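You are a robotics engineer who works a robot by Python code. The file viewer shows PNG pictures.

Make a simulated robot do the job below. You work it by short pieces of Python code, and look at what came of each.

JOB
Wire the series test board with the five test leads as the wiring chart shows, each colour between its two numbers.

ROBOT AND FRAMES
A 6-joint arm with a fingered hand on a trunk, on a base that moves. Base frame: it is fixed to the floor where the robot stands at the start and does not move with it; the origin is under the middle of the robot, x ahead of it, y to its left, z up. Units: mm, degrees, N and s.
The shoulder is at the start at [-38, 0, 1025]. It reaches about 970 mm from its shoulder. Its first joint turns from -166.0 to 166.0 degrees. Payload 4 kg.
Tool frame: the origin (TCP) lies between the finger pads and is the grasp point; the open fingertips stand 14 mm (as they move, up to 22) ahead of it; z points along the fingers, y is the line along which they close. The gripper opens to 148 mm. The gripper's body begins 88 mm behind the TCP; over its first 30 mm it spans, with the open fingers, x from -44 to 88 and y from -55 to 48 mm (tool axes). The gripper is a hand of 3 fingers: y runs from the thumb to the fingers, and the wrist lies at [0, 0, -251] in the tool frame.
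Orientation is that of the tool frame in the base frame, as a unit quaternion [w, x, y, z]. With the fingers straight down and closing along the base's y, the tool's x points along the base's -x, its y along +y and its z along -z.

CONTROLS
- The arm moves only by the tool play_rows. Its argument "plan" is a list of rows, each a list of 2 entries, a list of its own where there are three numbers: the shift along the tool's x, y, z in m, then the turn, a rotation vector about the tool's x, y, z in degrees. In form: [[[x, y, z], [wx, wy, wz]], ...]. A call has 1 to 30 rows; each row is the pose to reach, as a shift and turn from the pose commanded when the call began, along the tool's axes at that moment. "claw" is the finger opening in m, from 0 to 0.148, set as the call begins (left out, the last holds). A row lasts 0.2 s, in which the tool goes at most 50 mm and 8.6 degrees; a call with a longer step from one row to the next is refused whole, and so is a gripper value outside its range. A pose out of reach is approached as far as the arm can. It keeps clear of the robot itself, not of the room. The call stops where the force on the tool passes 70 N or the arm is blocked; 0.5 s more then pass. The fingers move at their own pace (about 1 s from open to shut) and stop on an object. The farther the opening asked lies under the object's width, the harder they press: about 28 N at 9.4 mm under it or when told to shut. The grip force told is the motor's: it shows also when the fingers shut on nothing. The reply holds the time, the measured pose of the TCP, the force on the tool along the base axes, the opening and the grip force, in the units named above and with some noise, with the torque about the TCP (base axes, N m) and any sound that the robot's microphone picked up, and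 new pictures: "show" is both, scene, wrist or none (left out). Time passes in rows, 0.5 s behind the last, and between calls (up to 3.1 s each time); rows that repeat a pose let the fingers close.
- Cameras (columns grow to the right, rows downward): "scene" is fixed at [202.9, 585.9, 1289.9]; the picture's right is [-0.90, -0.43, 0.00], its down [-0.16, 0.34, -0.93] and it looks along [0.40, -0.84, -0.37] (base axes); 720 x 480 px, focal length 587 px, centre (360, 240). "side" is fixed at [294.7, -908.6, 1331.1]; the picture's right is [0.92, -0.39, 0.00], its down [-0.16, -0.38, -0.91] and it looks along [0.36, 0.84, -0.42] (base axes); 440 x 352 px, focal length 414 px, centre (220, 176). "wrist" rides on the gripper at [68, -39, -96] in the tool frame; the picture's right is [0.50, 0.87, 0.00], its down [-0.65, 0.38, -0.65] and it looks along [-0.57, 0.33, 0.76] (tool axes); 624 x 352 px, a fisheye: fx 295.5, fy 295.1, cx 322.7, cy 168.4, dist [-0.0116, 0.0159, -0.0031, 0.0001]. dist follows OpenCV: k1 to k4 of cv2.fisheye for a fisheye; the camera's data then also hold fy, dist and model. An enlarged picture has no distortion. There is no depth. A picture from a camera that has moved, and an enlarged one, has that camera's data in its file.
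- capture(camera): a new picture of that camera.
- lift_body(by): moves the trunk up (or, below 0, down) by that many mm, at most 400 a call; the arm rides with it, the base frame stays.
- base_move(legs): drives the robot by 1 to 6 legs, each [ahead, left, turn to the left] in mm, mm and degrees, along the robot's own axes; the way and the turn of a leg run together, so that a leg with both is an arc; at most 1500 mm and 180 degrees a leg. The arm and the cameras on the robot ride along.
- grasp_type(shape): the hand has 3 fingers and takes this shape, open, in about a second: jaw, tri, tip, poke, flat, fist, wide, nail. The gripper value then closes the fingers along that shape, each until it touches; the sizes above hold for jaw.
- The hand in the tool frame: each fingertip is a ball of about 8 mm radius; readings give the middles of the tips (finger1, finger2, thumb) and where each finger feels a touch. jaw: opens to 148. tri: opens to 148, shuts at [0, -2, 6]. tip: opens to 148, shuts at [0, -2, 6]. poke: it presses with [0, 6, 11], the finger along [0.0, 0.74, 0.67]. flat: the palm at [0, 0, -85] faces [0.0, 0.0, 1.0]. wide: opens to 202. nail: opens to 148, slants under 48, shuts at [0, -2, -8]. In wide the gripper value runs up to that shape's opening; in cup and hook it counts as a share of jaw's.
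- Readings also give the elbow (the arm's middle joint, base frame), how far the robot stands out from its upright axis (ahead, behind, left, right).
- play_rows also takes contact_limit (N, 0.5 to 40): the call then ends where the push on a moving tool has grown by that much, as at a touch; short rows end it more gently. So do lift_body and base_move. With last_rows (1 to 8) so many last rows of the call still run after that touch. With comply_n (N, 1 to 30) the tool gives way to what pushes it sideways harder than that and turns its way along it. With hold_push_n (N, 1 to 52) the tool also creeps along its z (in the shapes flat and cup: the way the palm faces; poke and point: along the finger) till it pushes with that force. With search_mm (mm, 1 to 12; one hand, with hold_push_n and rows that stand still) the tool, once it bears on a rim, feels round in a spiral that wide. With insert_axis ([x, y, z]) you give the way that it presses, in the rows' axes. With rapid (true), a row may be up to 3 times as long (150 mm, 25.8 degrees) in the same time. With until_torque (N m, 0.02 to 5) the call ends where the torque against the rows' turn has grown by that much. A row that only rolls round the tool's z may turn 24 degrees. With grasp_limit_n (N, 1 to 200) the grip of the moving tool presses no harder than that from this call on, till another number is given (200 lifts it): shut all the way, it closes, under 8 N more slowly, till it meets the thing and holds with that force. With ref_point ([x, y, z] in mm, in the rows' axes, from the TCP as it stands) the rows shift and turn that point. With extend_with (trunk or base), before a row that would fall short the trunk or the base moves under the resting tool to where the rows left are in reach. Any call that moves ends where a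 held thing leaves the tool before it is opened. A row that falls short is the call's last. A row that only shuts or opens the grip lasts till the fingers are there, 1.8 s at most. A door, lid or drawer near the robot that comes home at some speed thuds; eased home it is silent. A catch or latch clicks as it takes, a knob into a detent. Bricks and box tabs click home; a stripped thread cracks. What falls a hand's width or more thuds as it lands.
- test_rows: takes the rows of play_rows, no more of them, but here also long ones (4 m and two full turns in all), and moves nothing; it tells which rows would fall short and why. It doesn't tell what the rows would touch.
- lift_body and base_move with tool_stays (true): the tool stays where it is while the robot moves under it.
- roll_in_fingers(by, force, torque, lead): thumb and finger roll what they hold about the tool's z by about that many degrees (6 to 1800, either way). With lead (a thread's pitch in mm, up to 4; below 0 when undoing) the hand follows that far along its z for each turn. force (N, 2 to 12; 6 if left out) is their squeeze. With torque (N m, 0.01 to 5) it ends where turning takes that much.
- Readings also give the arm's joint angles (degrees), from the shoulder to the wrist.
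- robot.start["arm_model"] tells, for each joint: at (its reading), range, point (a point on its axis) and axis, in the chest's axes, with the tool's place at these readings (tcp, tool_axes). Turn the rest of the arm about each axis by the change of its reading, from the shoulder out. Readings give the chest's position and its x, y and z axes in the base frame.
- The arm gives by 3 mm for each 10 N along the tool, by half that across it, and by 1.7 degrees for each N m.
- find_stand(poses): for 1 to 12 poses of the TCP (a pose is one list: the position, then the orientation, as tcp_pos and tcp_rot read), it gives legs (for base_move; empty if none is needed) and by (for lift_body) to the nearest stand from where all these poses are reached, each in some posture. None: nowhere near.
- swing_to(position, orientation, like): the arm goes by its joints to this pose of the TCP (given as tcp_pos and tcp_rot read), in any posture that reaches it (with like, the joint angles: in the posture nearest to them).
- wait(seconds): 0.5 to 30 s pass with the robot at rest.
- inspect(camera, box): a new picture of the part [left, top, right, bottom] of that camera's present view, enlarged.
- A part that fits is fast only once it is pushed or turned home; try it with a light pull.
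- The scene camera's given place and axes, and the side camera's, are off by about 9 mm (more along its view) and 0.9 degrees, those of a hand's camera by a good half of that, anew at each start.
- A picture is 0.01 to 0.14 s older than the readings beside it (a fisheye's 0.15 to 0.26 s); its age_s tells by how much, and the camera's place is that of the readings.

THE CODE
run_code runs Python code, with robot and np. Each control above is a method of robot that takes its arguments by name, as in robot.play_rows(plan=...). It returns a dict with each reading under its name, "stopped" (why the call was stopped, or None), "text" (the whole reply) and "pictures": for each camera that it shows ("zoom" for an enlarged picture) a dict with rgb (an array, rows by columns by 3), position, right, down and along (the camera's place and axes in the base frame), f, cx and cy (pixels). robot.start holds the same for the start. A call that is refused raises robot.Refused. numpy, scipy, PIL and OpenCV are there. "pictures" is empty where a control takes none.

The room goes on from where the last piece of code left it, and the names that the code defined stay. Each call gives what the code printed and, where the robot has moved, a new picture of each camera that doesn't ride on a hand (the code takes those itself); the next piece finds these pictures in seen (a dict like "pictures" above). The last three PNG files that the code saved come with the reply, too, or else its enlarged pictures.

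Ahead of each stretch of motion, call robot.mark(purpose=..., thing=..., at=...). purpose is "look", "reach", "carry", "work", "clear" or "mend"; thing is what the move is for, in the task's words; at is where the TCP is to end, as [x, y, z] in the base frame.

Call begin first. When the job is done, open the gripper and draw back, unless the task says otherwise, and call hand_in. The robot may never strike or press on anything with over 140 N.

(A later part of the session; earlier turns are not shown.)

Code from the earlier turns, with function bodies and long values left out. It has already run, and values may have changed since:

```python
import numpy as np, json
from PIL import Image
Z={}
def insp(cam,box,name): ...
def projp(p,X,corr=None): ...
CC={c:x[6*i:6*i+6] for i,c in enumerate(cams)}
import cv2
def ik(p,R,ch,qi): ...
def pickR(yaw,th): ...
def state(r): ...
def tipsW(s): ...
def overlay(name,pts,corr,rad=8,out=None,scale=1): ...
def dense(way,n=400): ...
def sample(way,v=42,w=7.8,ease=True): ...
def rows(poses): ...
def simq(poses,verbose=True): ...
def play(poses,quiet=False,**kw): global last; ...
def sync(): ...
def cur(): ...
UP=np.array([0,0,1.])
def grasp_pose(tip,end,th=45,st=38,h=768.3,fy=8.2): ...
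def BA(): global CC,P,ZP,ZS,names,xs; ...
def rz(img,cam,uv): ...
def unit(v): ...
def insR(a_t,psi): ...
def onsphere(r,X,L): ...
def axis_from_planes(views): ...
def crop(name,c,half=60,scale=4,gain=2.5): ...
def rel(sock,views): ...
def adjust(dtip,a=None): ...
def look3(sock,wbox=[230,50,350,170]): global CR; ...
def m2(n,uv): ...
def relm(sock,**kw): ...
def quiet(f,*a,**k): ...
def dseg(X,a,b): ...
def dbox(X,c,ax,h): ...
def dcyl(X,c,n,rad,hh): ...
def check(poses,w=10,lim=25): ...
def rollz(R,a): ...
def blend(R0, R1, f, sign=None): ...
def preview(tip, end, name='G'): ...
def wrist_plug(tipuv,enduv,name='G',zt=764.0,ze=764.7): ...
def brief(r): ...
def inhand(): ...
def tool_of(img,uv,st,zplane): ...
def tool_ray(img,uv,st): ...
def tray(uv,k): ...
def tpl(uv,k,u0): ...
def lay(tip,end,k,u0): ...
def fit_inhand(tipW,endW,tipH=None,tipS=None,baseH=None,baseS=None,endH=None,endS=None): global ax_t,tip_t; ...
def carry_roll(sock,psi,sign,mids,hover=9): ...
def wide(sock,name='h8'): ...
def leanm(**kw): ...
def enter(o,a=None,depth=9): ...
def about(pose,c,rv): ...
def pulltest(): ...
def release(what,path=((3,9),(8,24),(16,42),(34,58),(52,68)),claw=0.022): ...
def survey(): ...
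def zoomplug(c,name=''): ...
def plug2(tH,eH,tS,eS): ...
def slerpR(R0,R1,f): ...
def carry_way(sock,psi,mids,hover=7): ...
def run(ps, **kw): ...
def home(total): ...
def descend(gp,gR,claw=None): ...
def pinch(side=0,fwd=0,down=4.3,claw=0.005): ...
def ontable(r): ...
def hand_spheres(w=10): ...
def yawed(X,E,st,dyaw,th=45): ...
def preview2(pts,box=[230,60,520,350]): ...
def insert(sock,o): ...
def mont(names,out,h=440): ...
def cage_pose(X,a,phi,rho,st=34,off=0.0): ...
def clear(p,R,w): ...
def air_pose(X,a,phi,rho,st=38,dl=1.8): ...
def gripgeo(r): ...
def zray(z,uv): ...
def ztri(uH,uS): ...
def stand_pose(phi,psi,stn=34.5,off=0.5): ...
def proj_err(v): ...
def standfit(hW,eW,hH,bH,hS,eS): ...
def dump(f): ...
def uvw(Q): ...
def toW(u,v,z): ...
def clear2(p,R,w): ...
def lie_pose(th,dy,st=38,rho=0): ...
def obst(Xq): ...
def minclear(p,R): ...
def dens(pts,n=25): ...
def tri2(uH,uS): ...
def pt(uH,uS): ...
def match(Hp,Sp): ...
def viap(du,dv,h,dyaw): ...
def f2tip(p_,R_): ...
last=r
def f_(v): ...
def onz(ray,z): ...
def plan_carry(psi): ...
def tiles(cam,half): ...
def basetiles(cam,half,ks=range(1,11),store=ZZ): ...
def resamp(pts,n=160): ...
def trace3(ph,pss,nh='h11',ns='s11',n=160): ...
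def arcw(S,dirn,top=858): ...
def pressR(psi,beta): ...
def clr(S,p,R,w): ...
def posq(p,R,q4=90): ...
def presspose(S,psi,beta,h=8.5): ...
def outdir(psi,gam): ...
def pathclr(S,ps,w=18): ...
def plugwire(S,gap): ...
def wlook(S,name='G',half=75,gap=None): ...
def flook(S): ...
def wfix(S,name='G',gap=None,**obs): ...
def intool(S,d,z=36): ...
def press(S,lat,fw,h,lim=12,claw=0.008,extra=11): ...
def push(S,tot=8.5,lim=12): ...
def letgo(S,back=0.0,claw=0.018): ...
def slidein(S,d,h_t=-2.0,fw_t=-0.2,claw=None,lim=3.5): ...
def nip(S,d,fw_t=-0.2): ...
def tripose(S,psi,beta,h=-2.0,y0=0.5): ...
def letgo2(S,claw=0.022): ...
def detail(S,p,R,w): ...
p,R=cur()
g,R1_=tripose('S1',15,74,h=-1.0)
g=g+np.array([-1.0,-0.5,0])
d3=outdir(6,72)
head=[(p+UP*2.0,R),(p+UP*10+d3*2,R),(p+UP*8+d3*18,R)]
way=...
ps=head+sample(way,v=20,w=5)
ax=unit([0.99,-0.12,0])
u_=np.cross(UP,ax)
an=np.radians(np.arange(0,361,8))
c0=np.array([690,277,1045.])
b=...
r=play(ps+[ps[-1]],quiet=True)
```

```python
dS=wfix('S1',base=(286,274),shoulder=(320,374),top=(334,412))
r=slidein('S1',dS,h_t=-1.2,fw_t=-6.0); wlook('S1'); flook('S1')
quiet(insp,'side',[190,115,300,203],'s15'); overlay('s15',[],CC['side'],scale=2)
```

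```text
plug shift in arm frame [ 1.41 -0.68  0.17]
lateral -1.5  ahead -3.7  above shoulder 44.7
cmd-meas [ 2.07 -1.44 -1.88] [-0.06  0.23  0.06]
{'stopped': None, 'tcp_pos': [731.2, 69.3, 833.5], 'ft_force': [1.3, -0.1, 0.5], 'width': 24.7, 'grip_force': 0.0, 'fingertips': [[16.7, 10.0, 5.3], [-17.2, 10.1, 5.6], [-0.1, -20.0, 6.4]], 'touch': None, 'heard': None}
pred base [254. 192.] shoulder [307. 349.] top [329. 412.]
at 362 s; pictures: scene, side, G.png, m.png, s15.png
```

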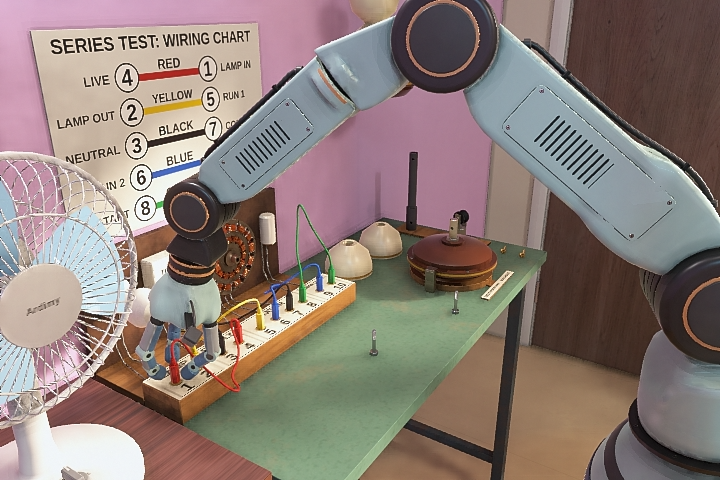

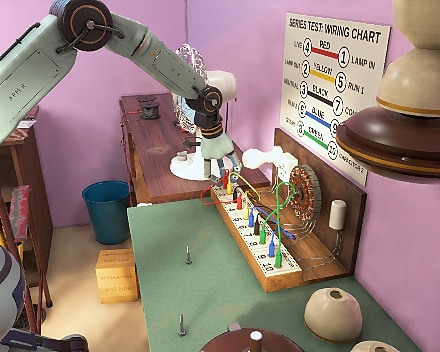

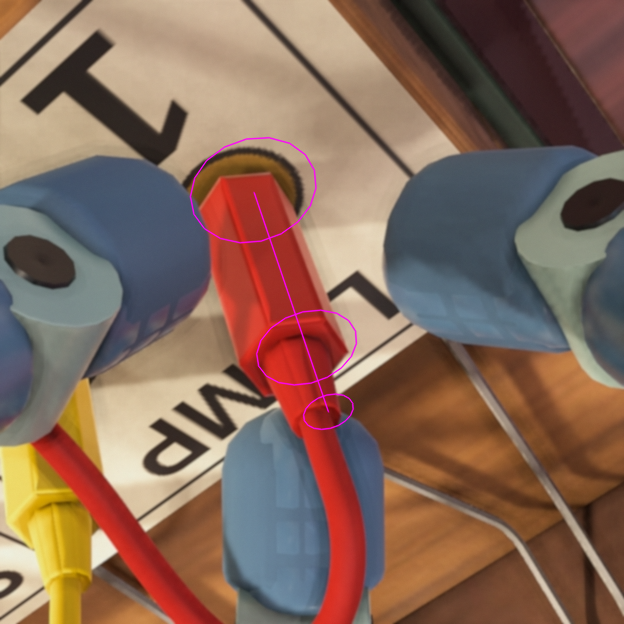

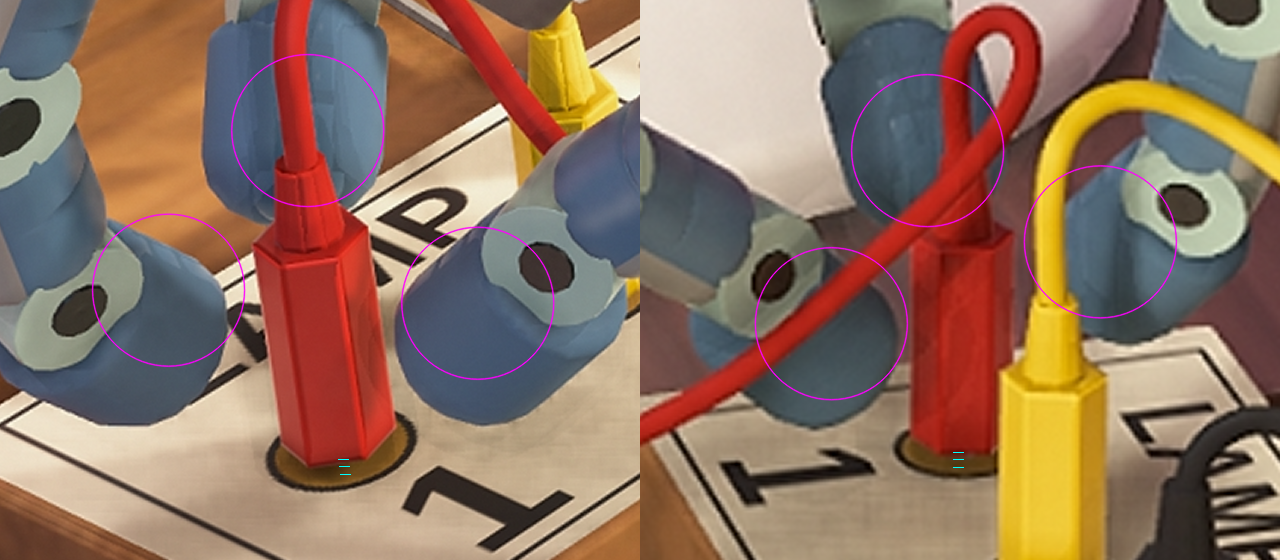

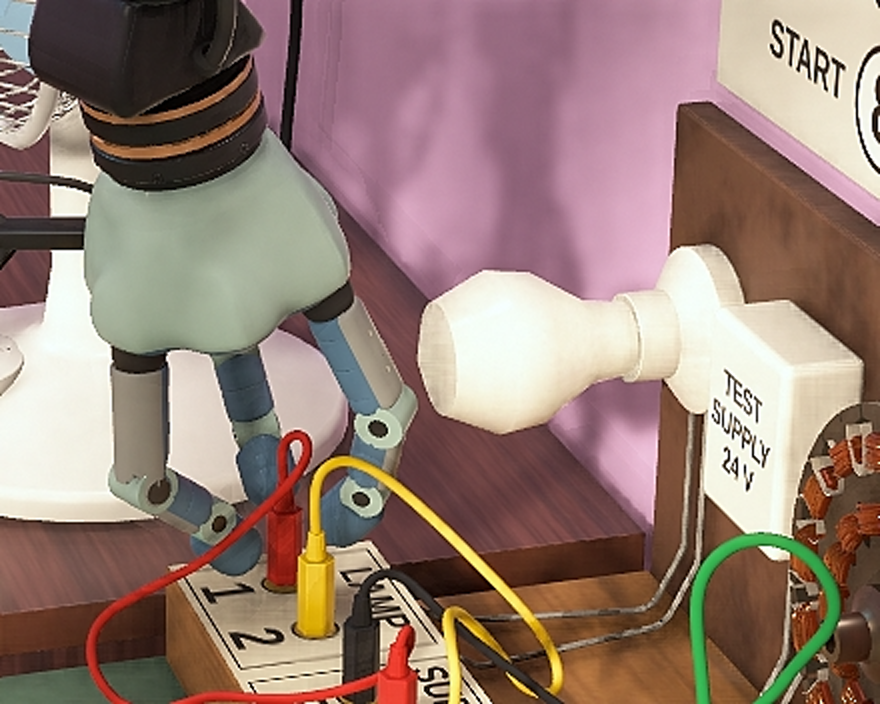

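```python
dS=wfix('S1',base=(243,201),shoulder=(297,358),top=(319,421))
lat,fw,h=intool('S1',dS,z=26); p,R=cur(); hz=unit([R[0,2],R[1,2],0]); m=np.array(last['tcp_pos']); lag=p-m
p=m+lag*0.5+R[:,0]*lat*0.8+hz*(fw+6.0)*0.8; p[2]=cur()[0][2]-0.5; print(p-cur()[0])
robot.mark(purpose='work',thing='press the plug home in socket 1',at=[float(v) for v in p-UP*4])
r=play([(p,R),(p-UP*0.7,R)],quiet=True,claw=0.0,grasp_limit_n=22); brief(r)
if r['touch'] and sum(t is not None for t in r['touch'])>=2 and abs(r['ft_force'][2])<5 and r['stopped'] is None:
    p,R=cur(); r=play([(p-UP*z-hz*0.15*z,R) for z in (1.7,3.4,5.1,6.8,8.3)],quiet=True,contact_limit=13); brief(r)
wlook('S1',gap=0); flook('S1')
Image.fromarray(np.vstack([basetiles('scene',30,ks=(1,2,3,4,5)),basetiles('side',24,ks=(1,2,3,4,5))])).save('fb.png')
```

```text
plug shift in arm frame [-0.25 -1.56  0.26]
lateral -1.8  ahead -6.2  above shoulder 0.7
[-0.82 -0.75 -0.5 ]
cmd-meas [ 0.85 -0.49 -0.28] [-0.06  0.23  0.06]
{'stopped': None, 'tcp_pos': [731.6, 67.6, 830.7], 'ft_force': [-0.2, -0.8, 2.0], 'width': 5.9, 'grip_force': 7.5, 'fingertips': [[12.3, 5.9, 7.5], [-12.1, 7.1, 6.1], [0.9, -13.2, 7.2]], 'touch': [[5.3, 5.3, 5.9], [-6.2, 3.8, 5.4], [-0.5, -6.9, 8.6]], 'heard': None}
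cmd-meas [ 0.05 -0.61 -4.48] [-0.04  0.23 -0.1 ]
{'stopped': None, 'tcp_pos': [731.2, 67.4, 826.6], 'ft_force': [-1.8, -0.4, 8.0], 'width': 7.0, 'grip_force': 22.4, 'fingertips': [[8.0, 6.8, 5.1], [-10.6, 6.2, 5.9], [-0.6, -9.4, 4.7]], 'touch': [[4.4, 5.9, 4.4], [-7.2, 3.7, 4.2], [0.6, -4.3, 6.2]], 'heard': None}
pred base [241. 177.] shoulder [297. 332.] top [321. 398.]
at 364 s; pictures: scene, side, G.png, m.png, fb.png
```

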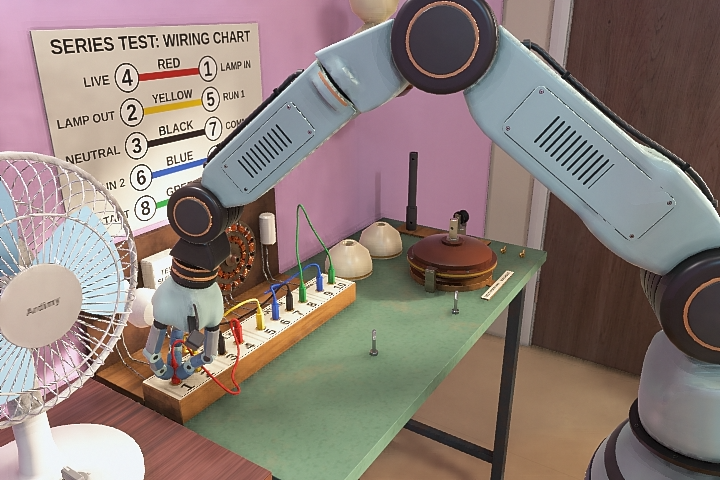

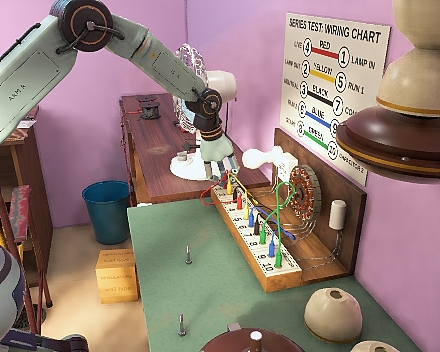

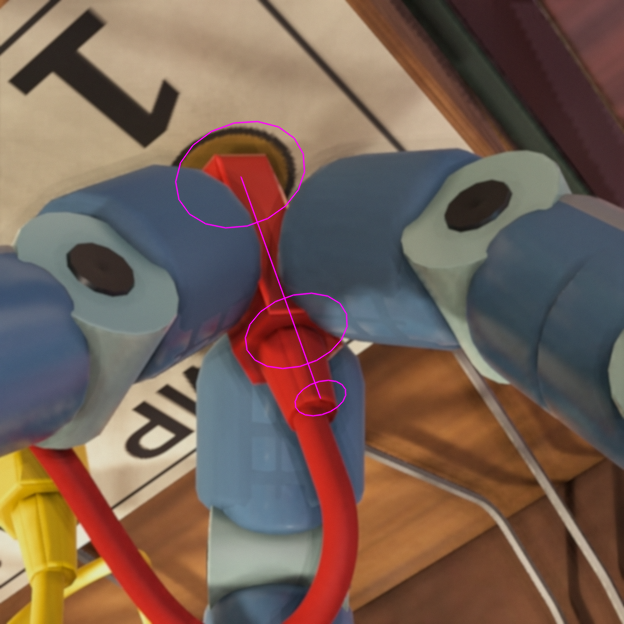

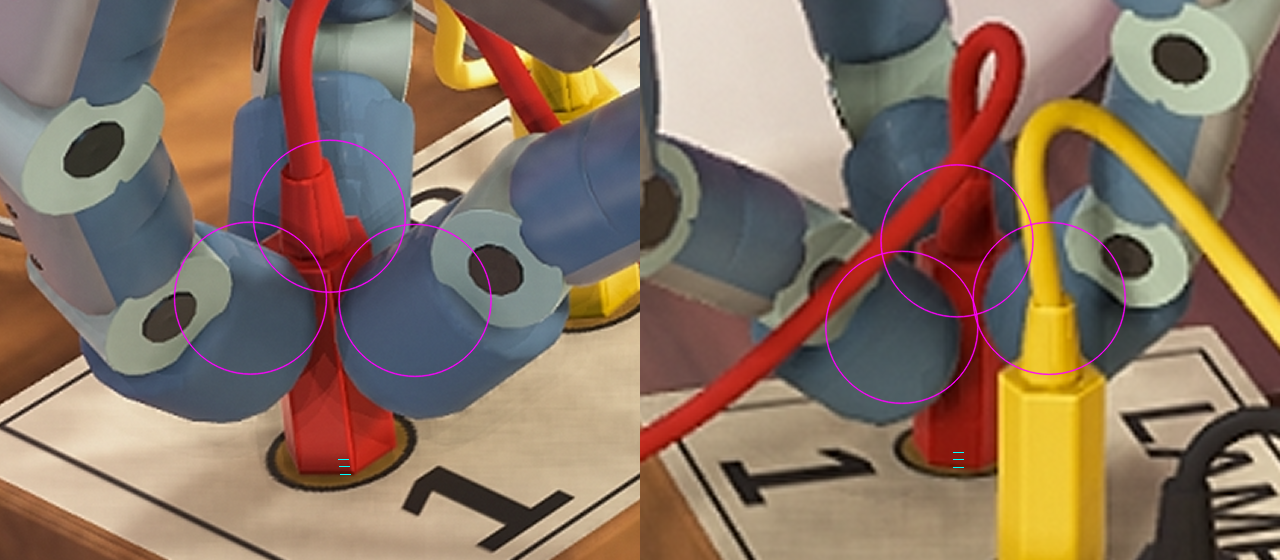

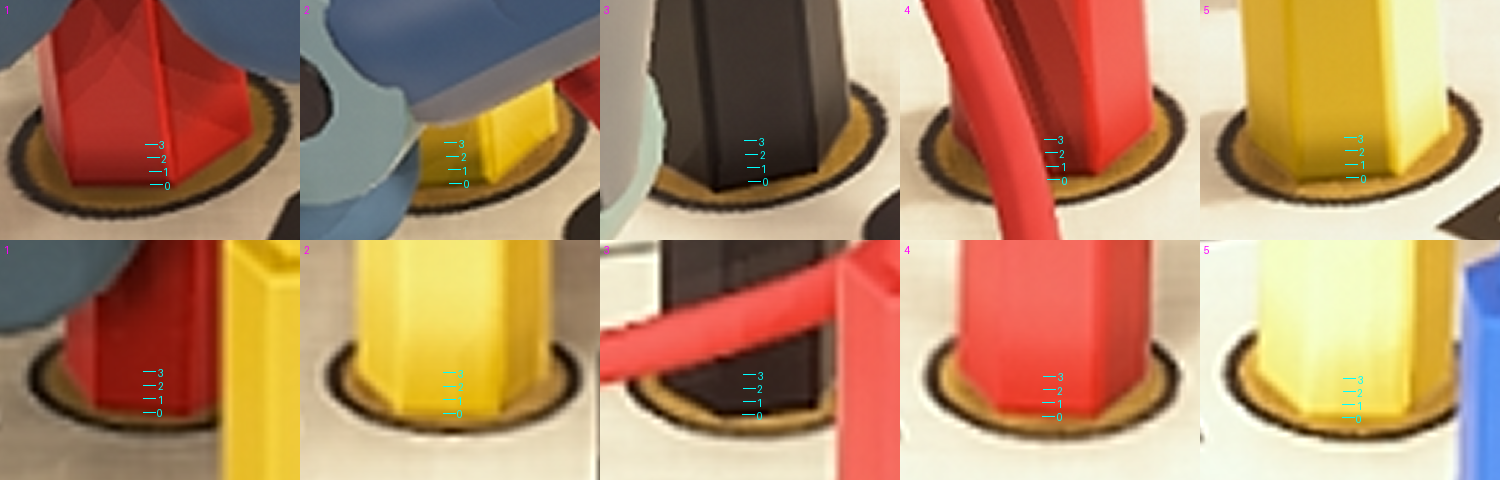

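```python
r=letgo2('S1',claw=0.024); wlook('S1',gap=0); flook('S1')
p,R=cur(); p[2]=max(p[2],last['tcp_pos'][2]-0.5)
head=[(p+UP*3,R),(p+UP*13+[-0.5,0,0],R),(p+UP*29+[-1,0,0],R),(p+UP*46+[-2.5,0,0],R),(p+UP*62+[-12,-3,0],R),(p+UP*74+[-32,-9,0],R)]
pf=np.array([565,10,945.]); tail=sample([head[-1],(np.array([640,38,922.]),R),(pf,R)],v=34,w=6)
check(head,24,30); check(tail,80,40)
for q,Q in head: print(np.round(q),detail('S1',q,Q,23))
```

```text
cmd-meas [-0.25 -1.31 -0.62] [-0.06  0.23  0.06]
{'stopped': None, 'tcp_pos': [731.5, 68.1, 825.4], 'ft_force': [0.7, 0.6, 0.3], 'width': 27.2, 'grip_force': 0.0, 'fingertips': [[16.9, 11.2, 6.0], [-18.4, 10.3, 5.4], [0.0, -20.7, 6.2]], 'touch': None, 'heard': None}
pred base [245. 174.] shoulder [300. 331.] top [323. 398.]
n 6 qmin [-11.  23.  86.  -2.  33.  -3.   0.] qmax [-11.  33.  93.  -1.  38.  -3.   0.] step [0. 4. 5. 0. 2. 0. 0.] 
 qend [-11.2  23.1  92.8  -1.5  37.5  -3.2   0. ]
{'strip': (6.7, 'finger', 0), 'bulb': (8.6, 'finger', 1), 'fan': (15.4, 'cam', 4), 'desk': (26.9, 'finger', 0), 'plugS2': (10.1, 'finger', 0), 'plugS1': (2.1, 'finger', 0)}
n 6 qmin [-11.   1.  96.  -1.  33.  -8.   0.] qmax [ -8.  20. 119.   1.  37.  -3.   0.] step [1. 5. 6. 1. 1. 1. 0.] 
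 qend [ -8.1   1.1 119.1   0.8  33.2  -7.8   0. ]
{'fan': (30.0, 'cam', 0)}
[731.  67. 828.] {'red': (np.float64(-8.2), 'th4', [-0.0, -4.0, -1.0]), 'yellow': (np.float64(-12.8), 'f28', [-2.0, -0.0, -1.0]), 'bulb': (np.float64(10.3), 'f28'), 'fan': (np.float64(35.8), 'wrist')}
[731.  67. 838.] {'red': (np.float64(-4.7), 'th2', [0.0, -7.0, -1.0]), 'yellow': (np.float64(-7.8), 'f27', [-3.0, -3.0, -3.0]), 'bulb': (np.float64(8.7), 'f28'), 'fan': (np.float64(35.4), 'cam')}
[730.  67. 854.] {'red': (np.float64(-0.1), 'th0', [2.0, -11.0, -4.0]), 'yellow': (np.float64(-3.1), 'f25', [-3.0, -8.0, -4.0]), 'bulb': (np.float64(9.9), 'f28'), 'fan': (np.float64(26.6), 'cam')}
[729.  67. 871.] {'red': (np.float64(0.0), 'f20', [-9.0, 4.0, -8.0]), 'yellow': (np.float64(4.1), 'f22', [-2.0, -15.0, -5.0]), 'bulb': (np.float64(13.8), 'f25'), 'fan': (np.float64(18.3), 'cam')}
[719.  64. 887.] {'red': (np.float64(12.1), 'f20', [0.0, 9.0, -23.0]), 'yellow': (np.float64(10.0), 'f20', [5.0, -16.0, -14.0]), 'bulb': (np.float64(25.2), 'f24'), 'fan': (np.float64(15.4), 'cam')}
[699.  58. 899.] {'red': (np.float64(30.7), 'f20', [20.0, 15.0, -35.0]), 'yellow': (np.float64(25.4), 'f20', [23.0, -10.0, -28.0]), 'bulb': (np.float64(47.7), 'f24'), 'fan': (np.float64(20.3), 'cam')}
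at 365 s; pictures: scene, side, G.png, m.png
```

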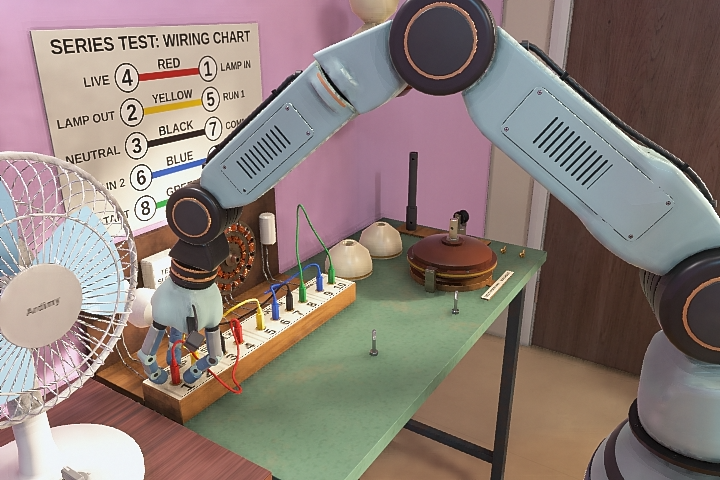

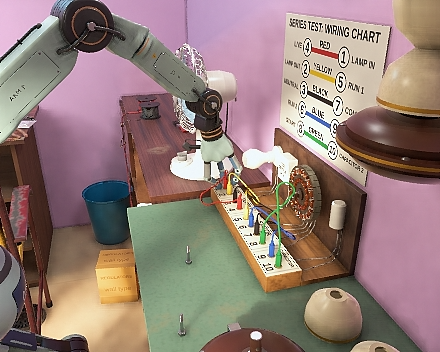

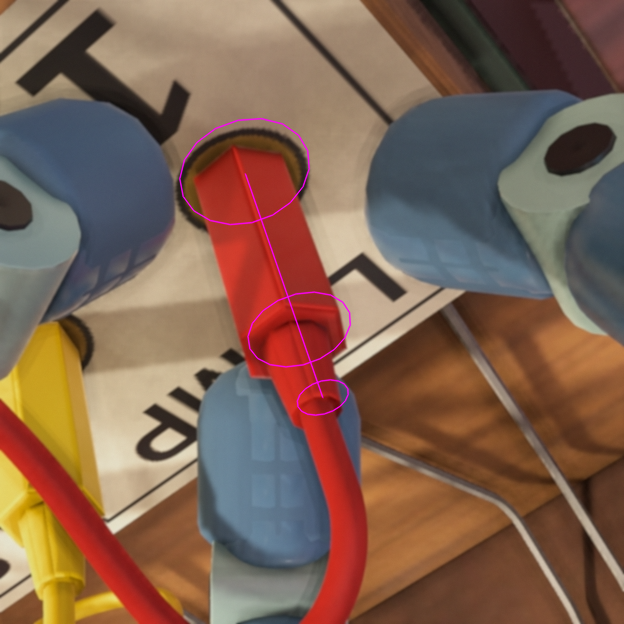

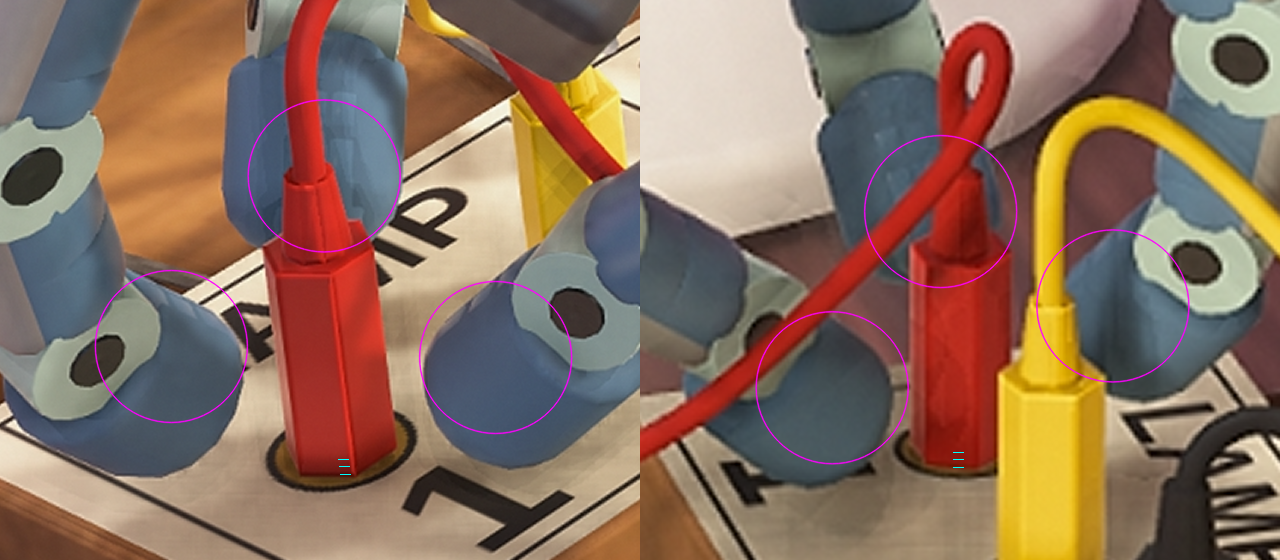

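```python
robot.mark(purpose='clear',thing='the wired test board',at=[float(v) for v in pf])
r=play(head,quiet=True); brief(r); survey()
```

```text
cmd-meas [0.75 1.39 0.5 ] [0.09 0.25 0.08]
{'stopped': None, 'tcp_pos': [698.5, 56.4, 898.4], 'ft_force': [0.2, -0.1, 0.5], 'width': 25.3, 'grip_force': 0.0, 'fingertips': [[17.6, 9.5, 5.5], [-17.9, 10.5, 6.6], [-0.1, -20.3, 6.1]], 'touch': None, 'heard': None}
at 367 s; pictures: scene, side, h11.png, s11.png
```

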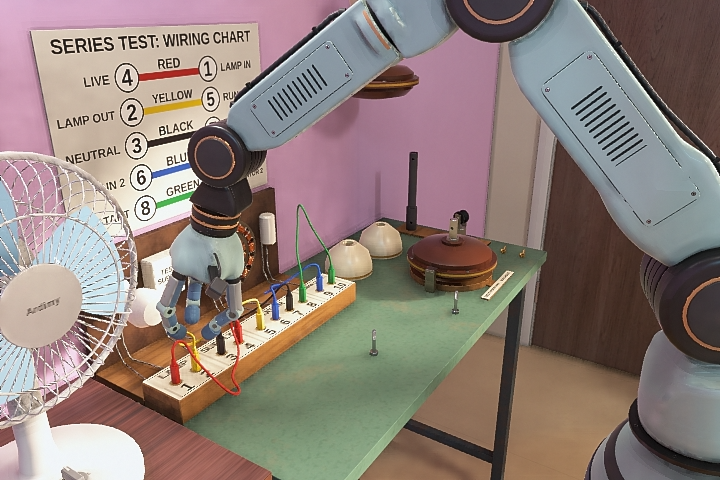

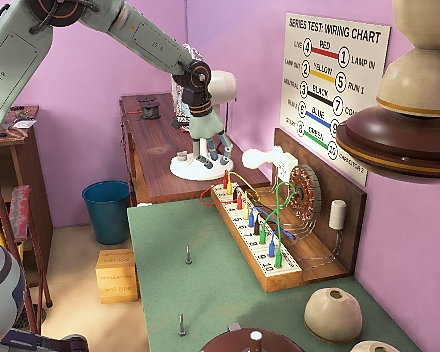

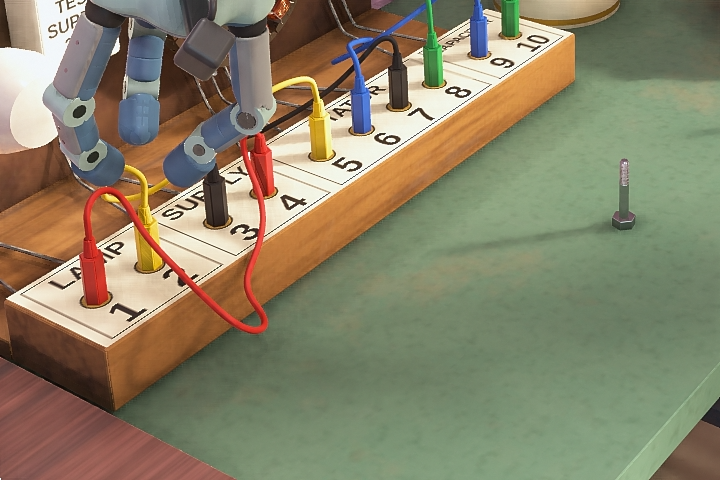

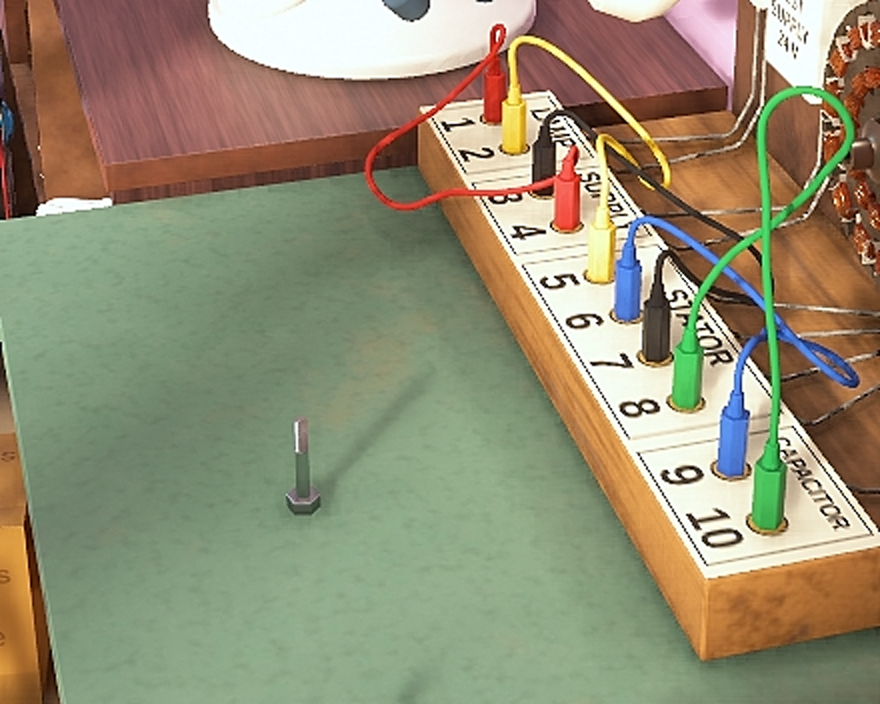

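```python
p,R=cur(); pf=np.array([560,15,975.]); tail=sample([(p,R),(np.array([640,38,928.]),R),(pf,R)],v=34,w=6); check(tail,80,40)
robot.mark(purpose='clear',thing='the wired test board',at=[float(v) for v in pf])
r=play(tail,claw=0.08,quiet=True); brief(r)
Image.fromarray(np.vstack([basetiles('scene',30),basetiles('side',24)])).save('fb.png')
survey()
```

```text
n 7 qmin [-11.  -2.  96.  -1.  36.  -6.   0.] qmax [ -9.  21. 118.  -0.  38.  -3.   0.] step [0. 4. 5. 0. 1. 1. 0.] 
 qend [ -9.1  -2.  117.5  -0.   37.9  -6.2   0. ]
{'fan': (28.9, 'cam', 0)}
cmd-meas [ 3.6 -0.3  1.6] [0.09 0.25 0.08]
{'stopped': None, 'tcp_pos': [556.4, 15.3, 973.4], 'ft_force': [0.3, 0.1, -0.9], 'width': 79.4, 'grip_force': 0.1, 'fingertips': [[40.9, 23.8, 4.6], [-41.1, 24.3, 5.5], [0.2, -47.8, 6.2]], 'touch': None, 'heard': None}
at 368 s; pictures: scene, side, fb.png, h11.png, s11.png
```

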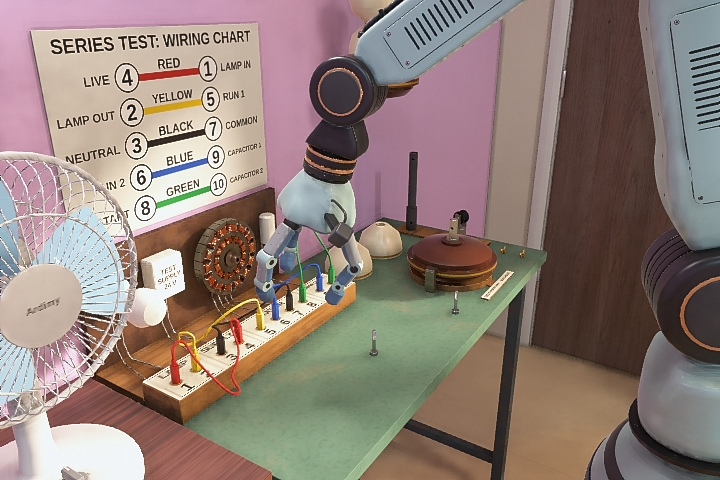

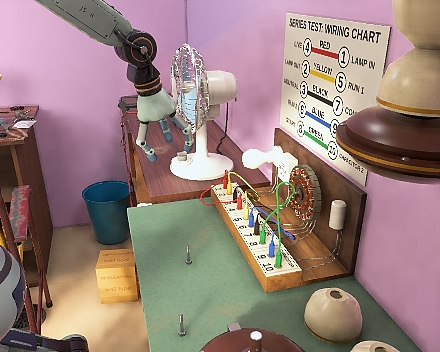

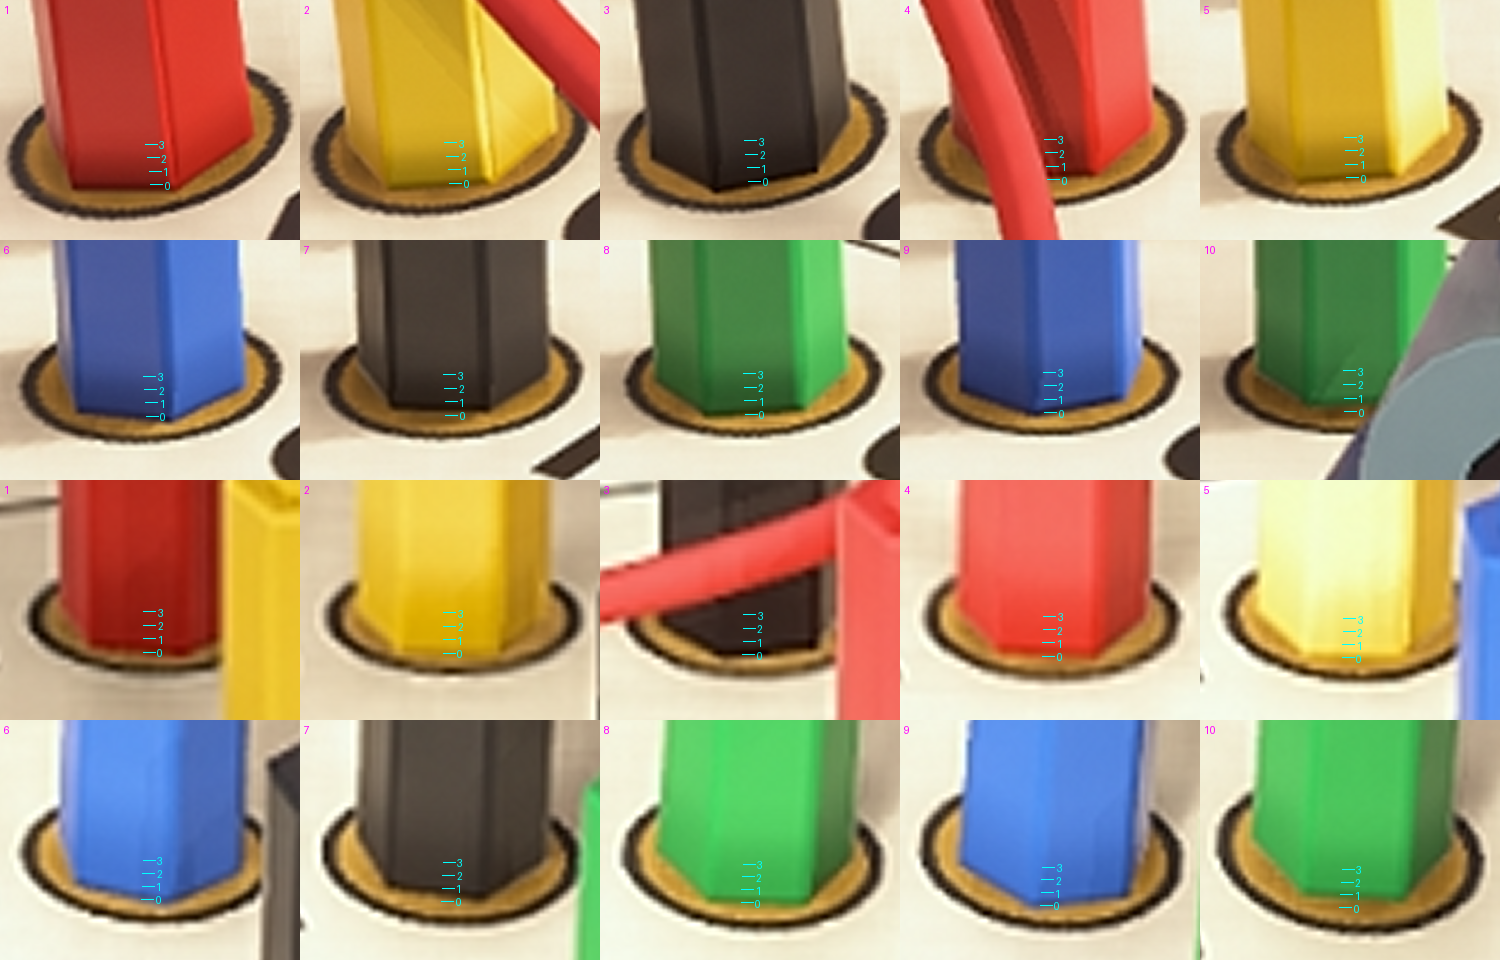

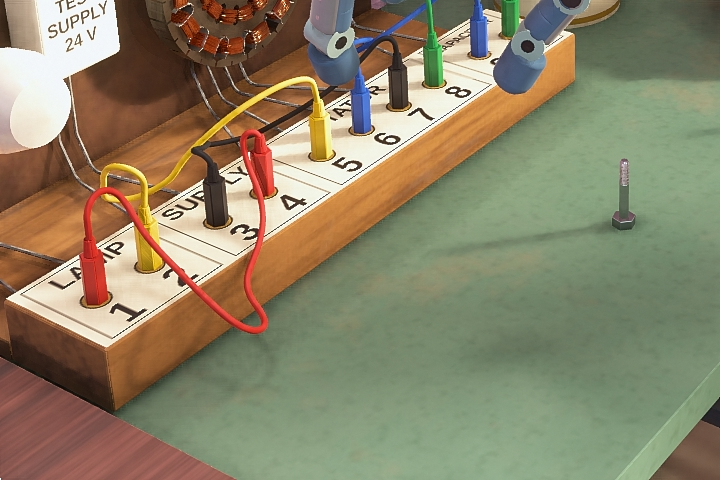

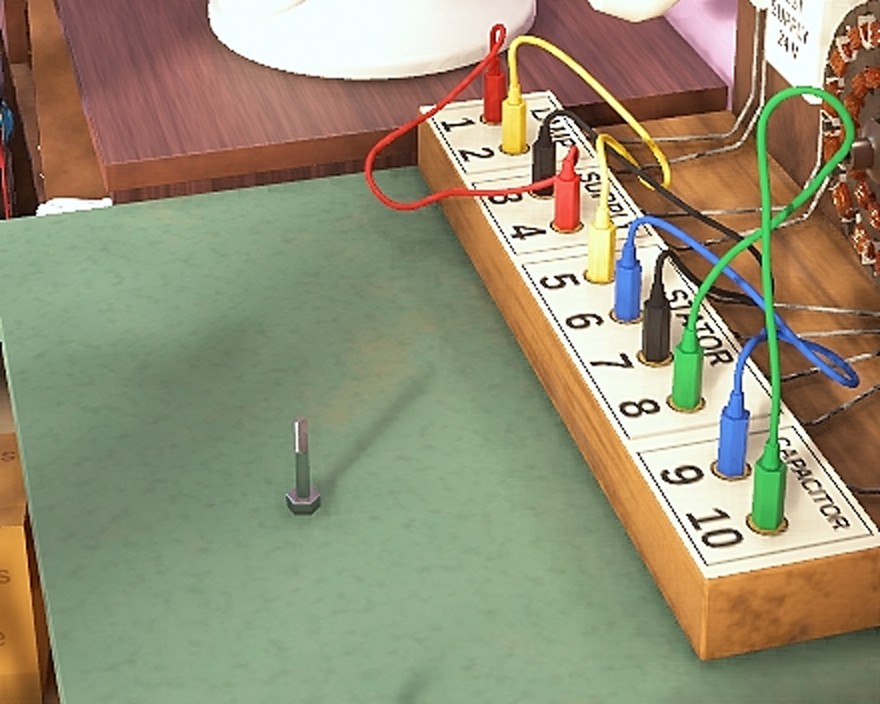

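Request:
hand_in()

```text
Handed in.
```

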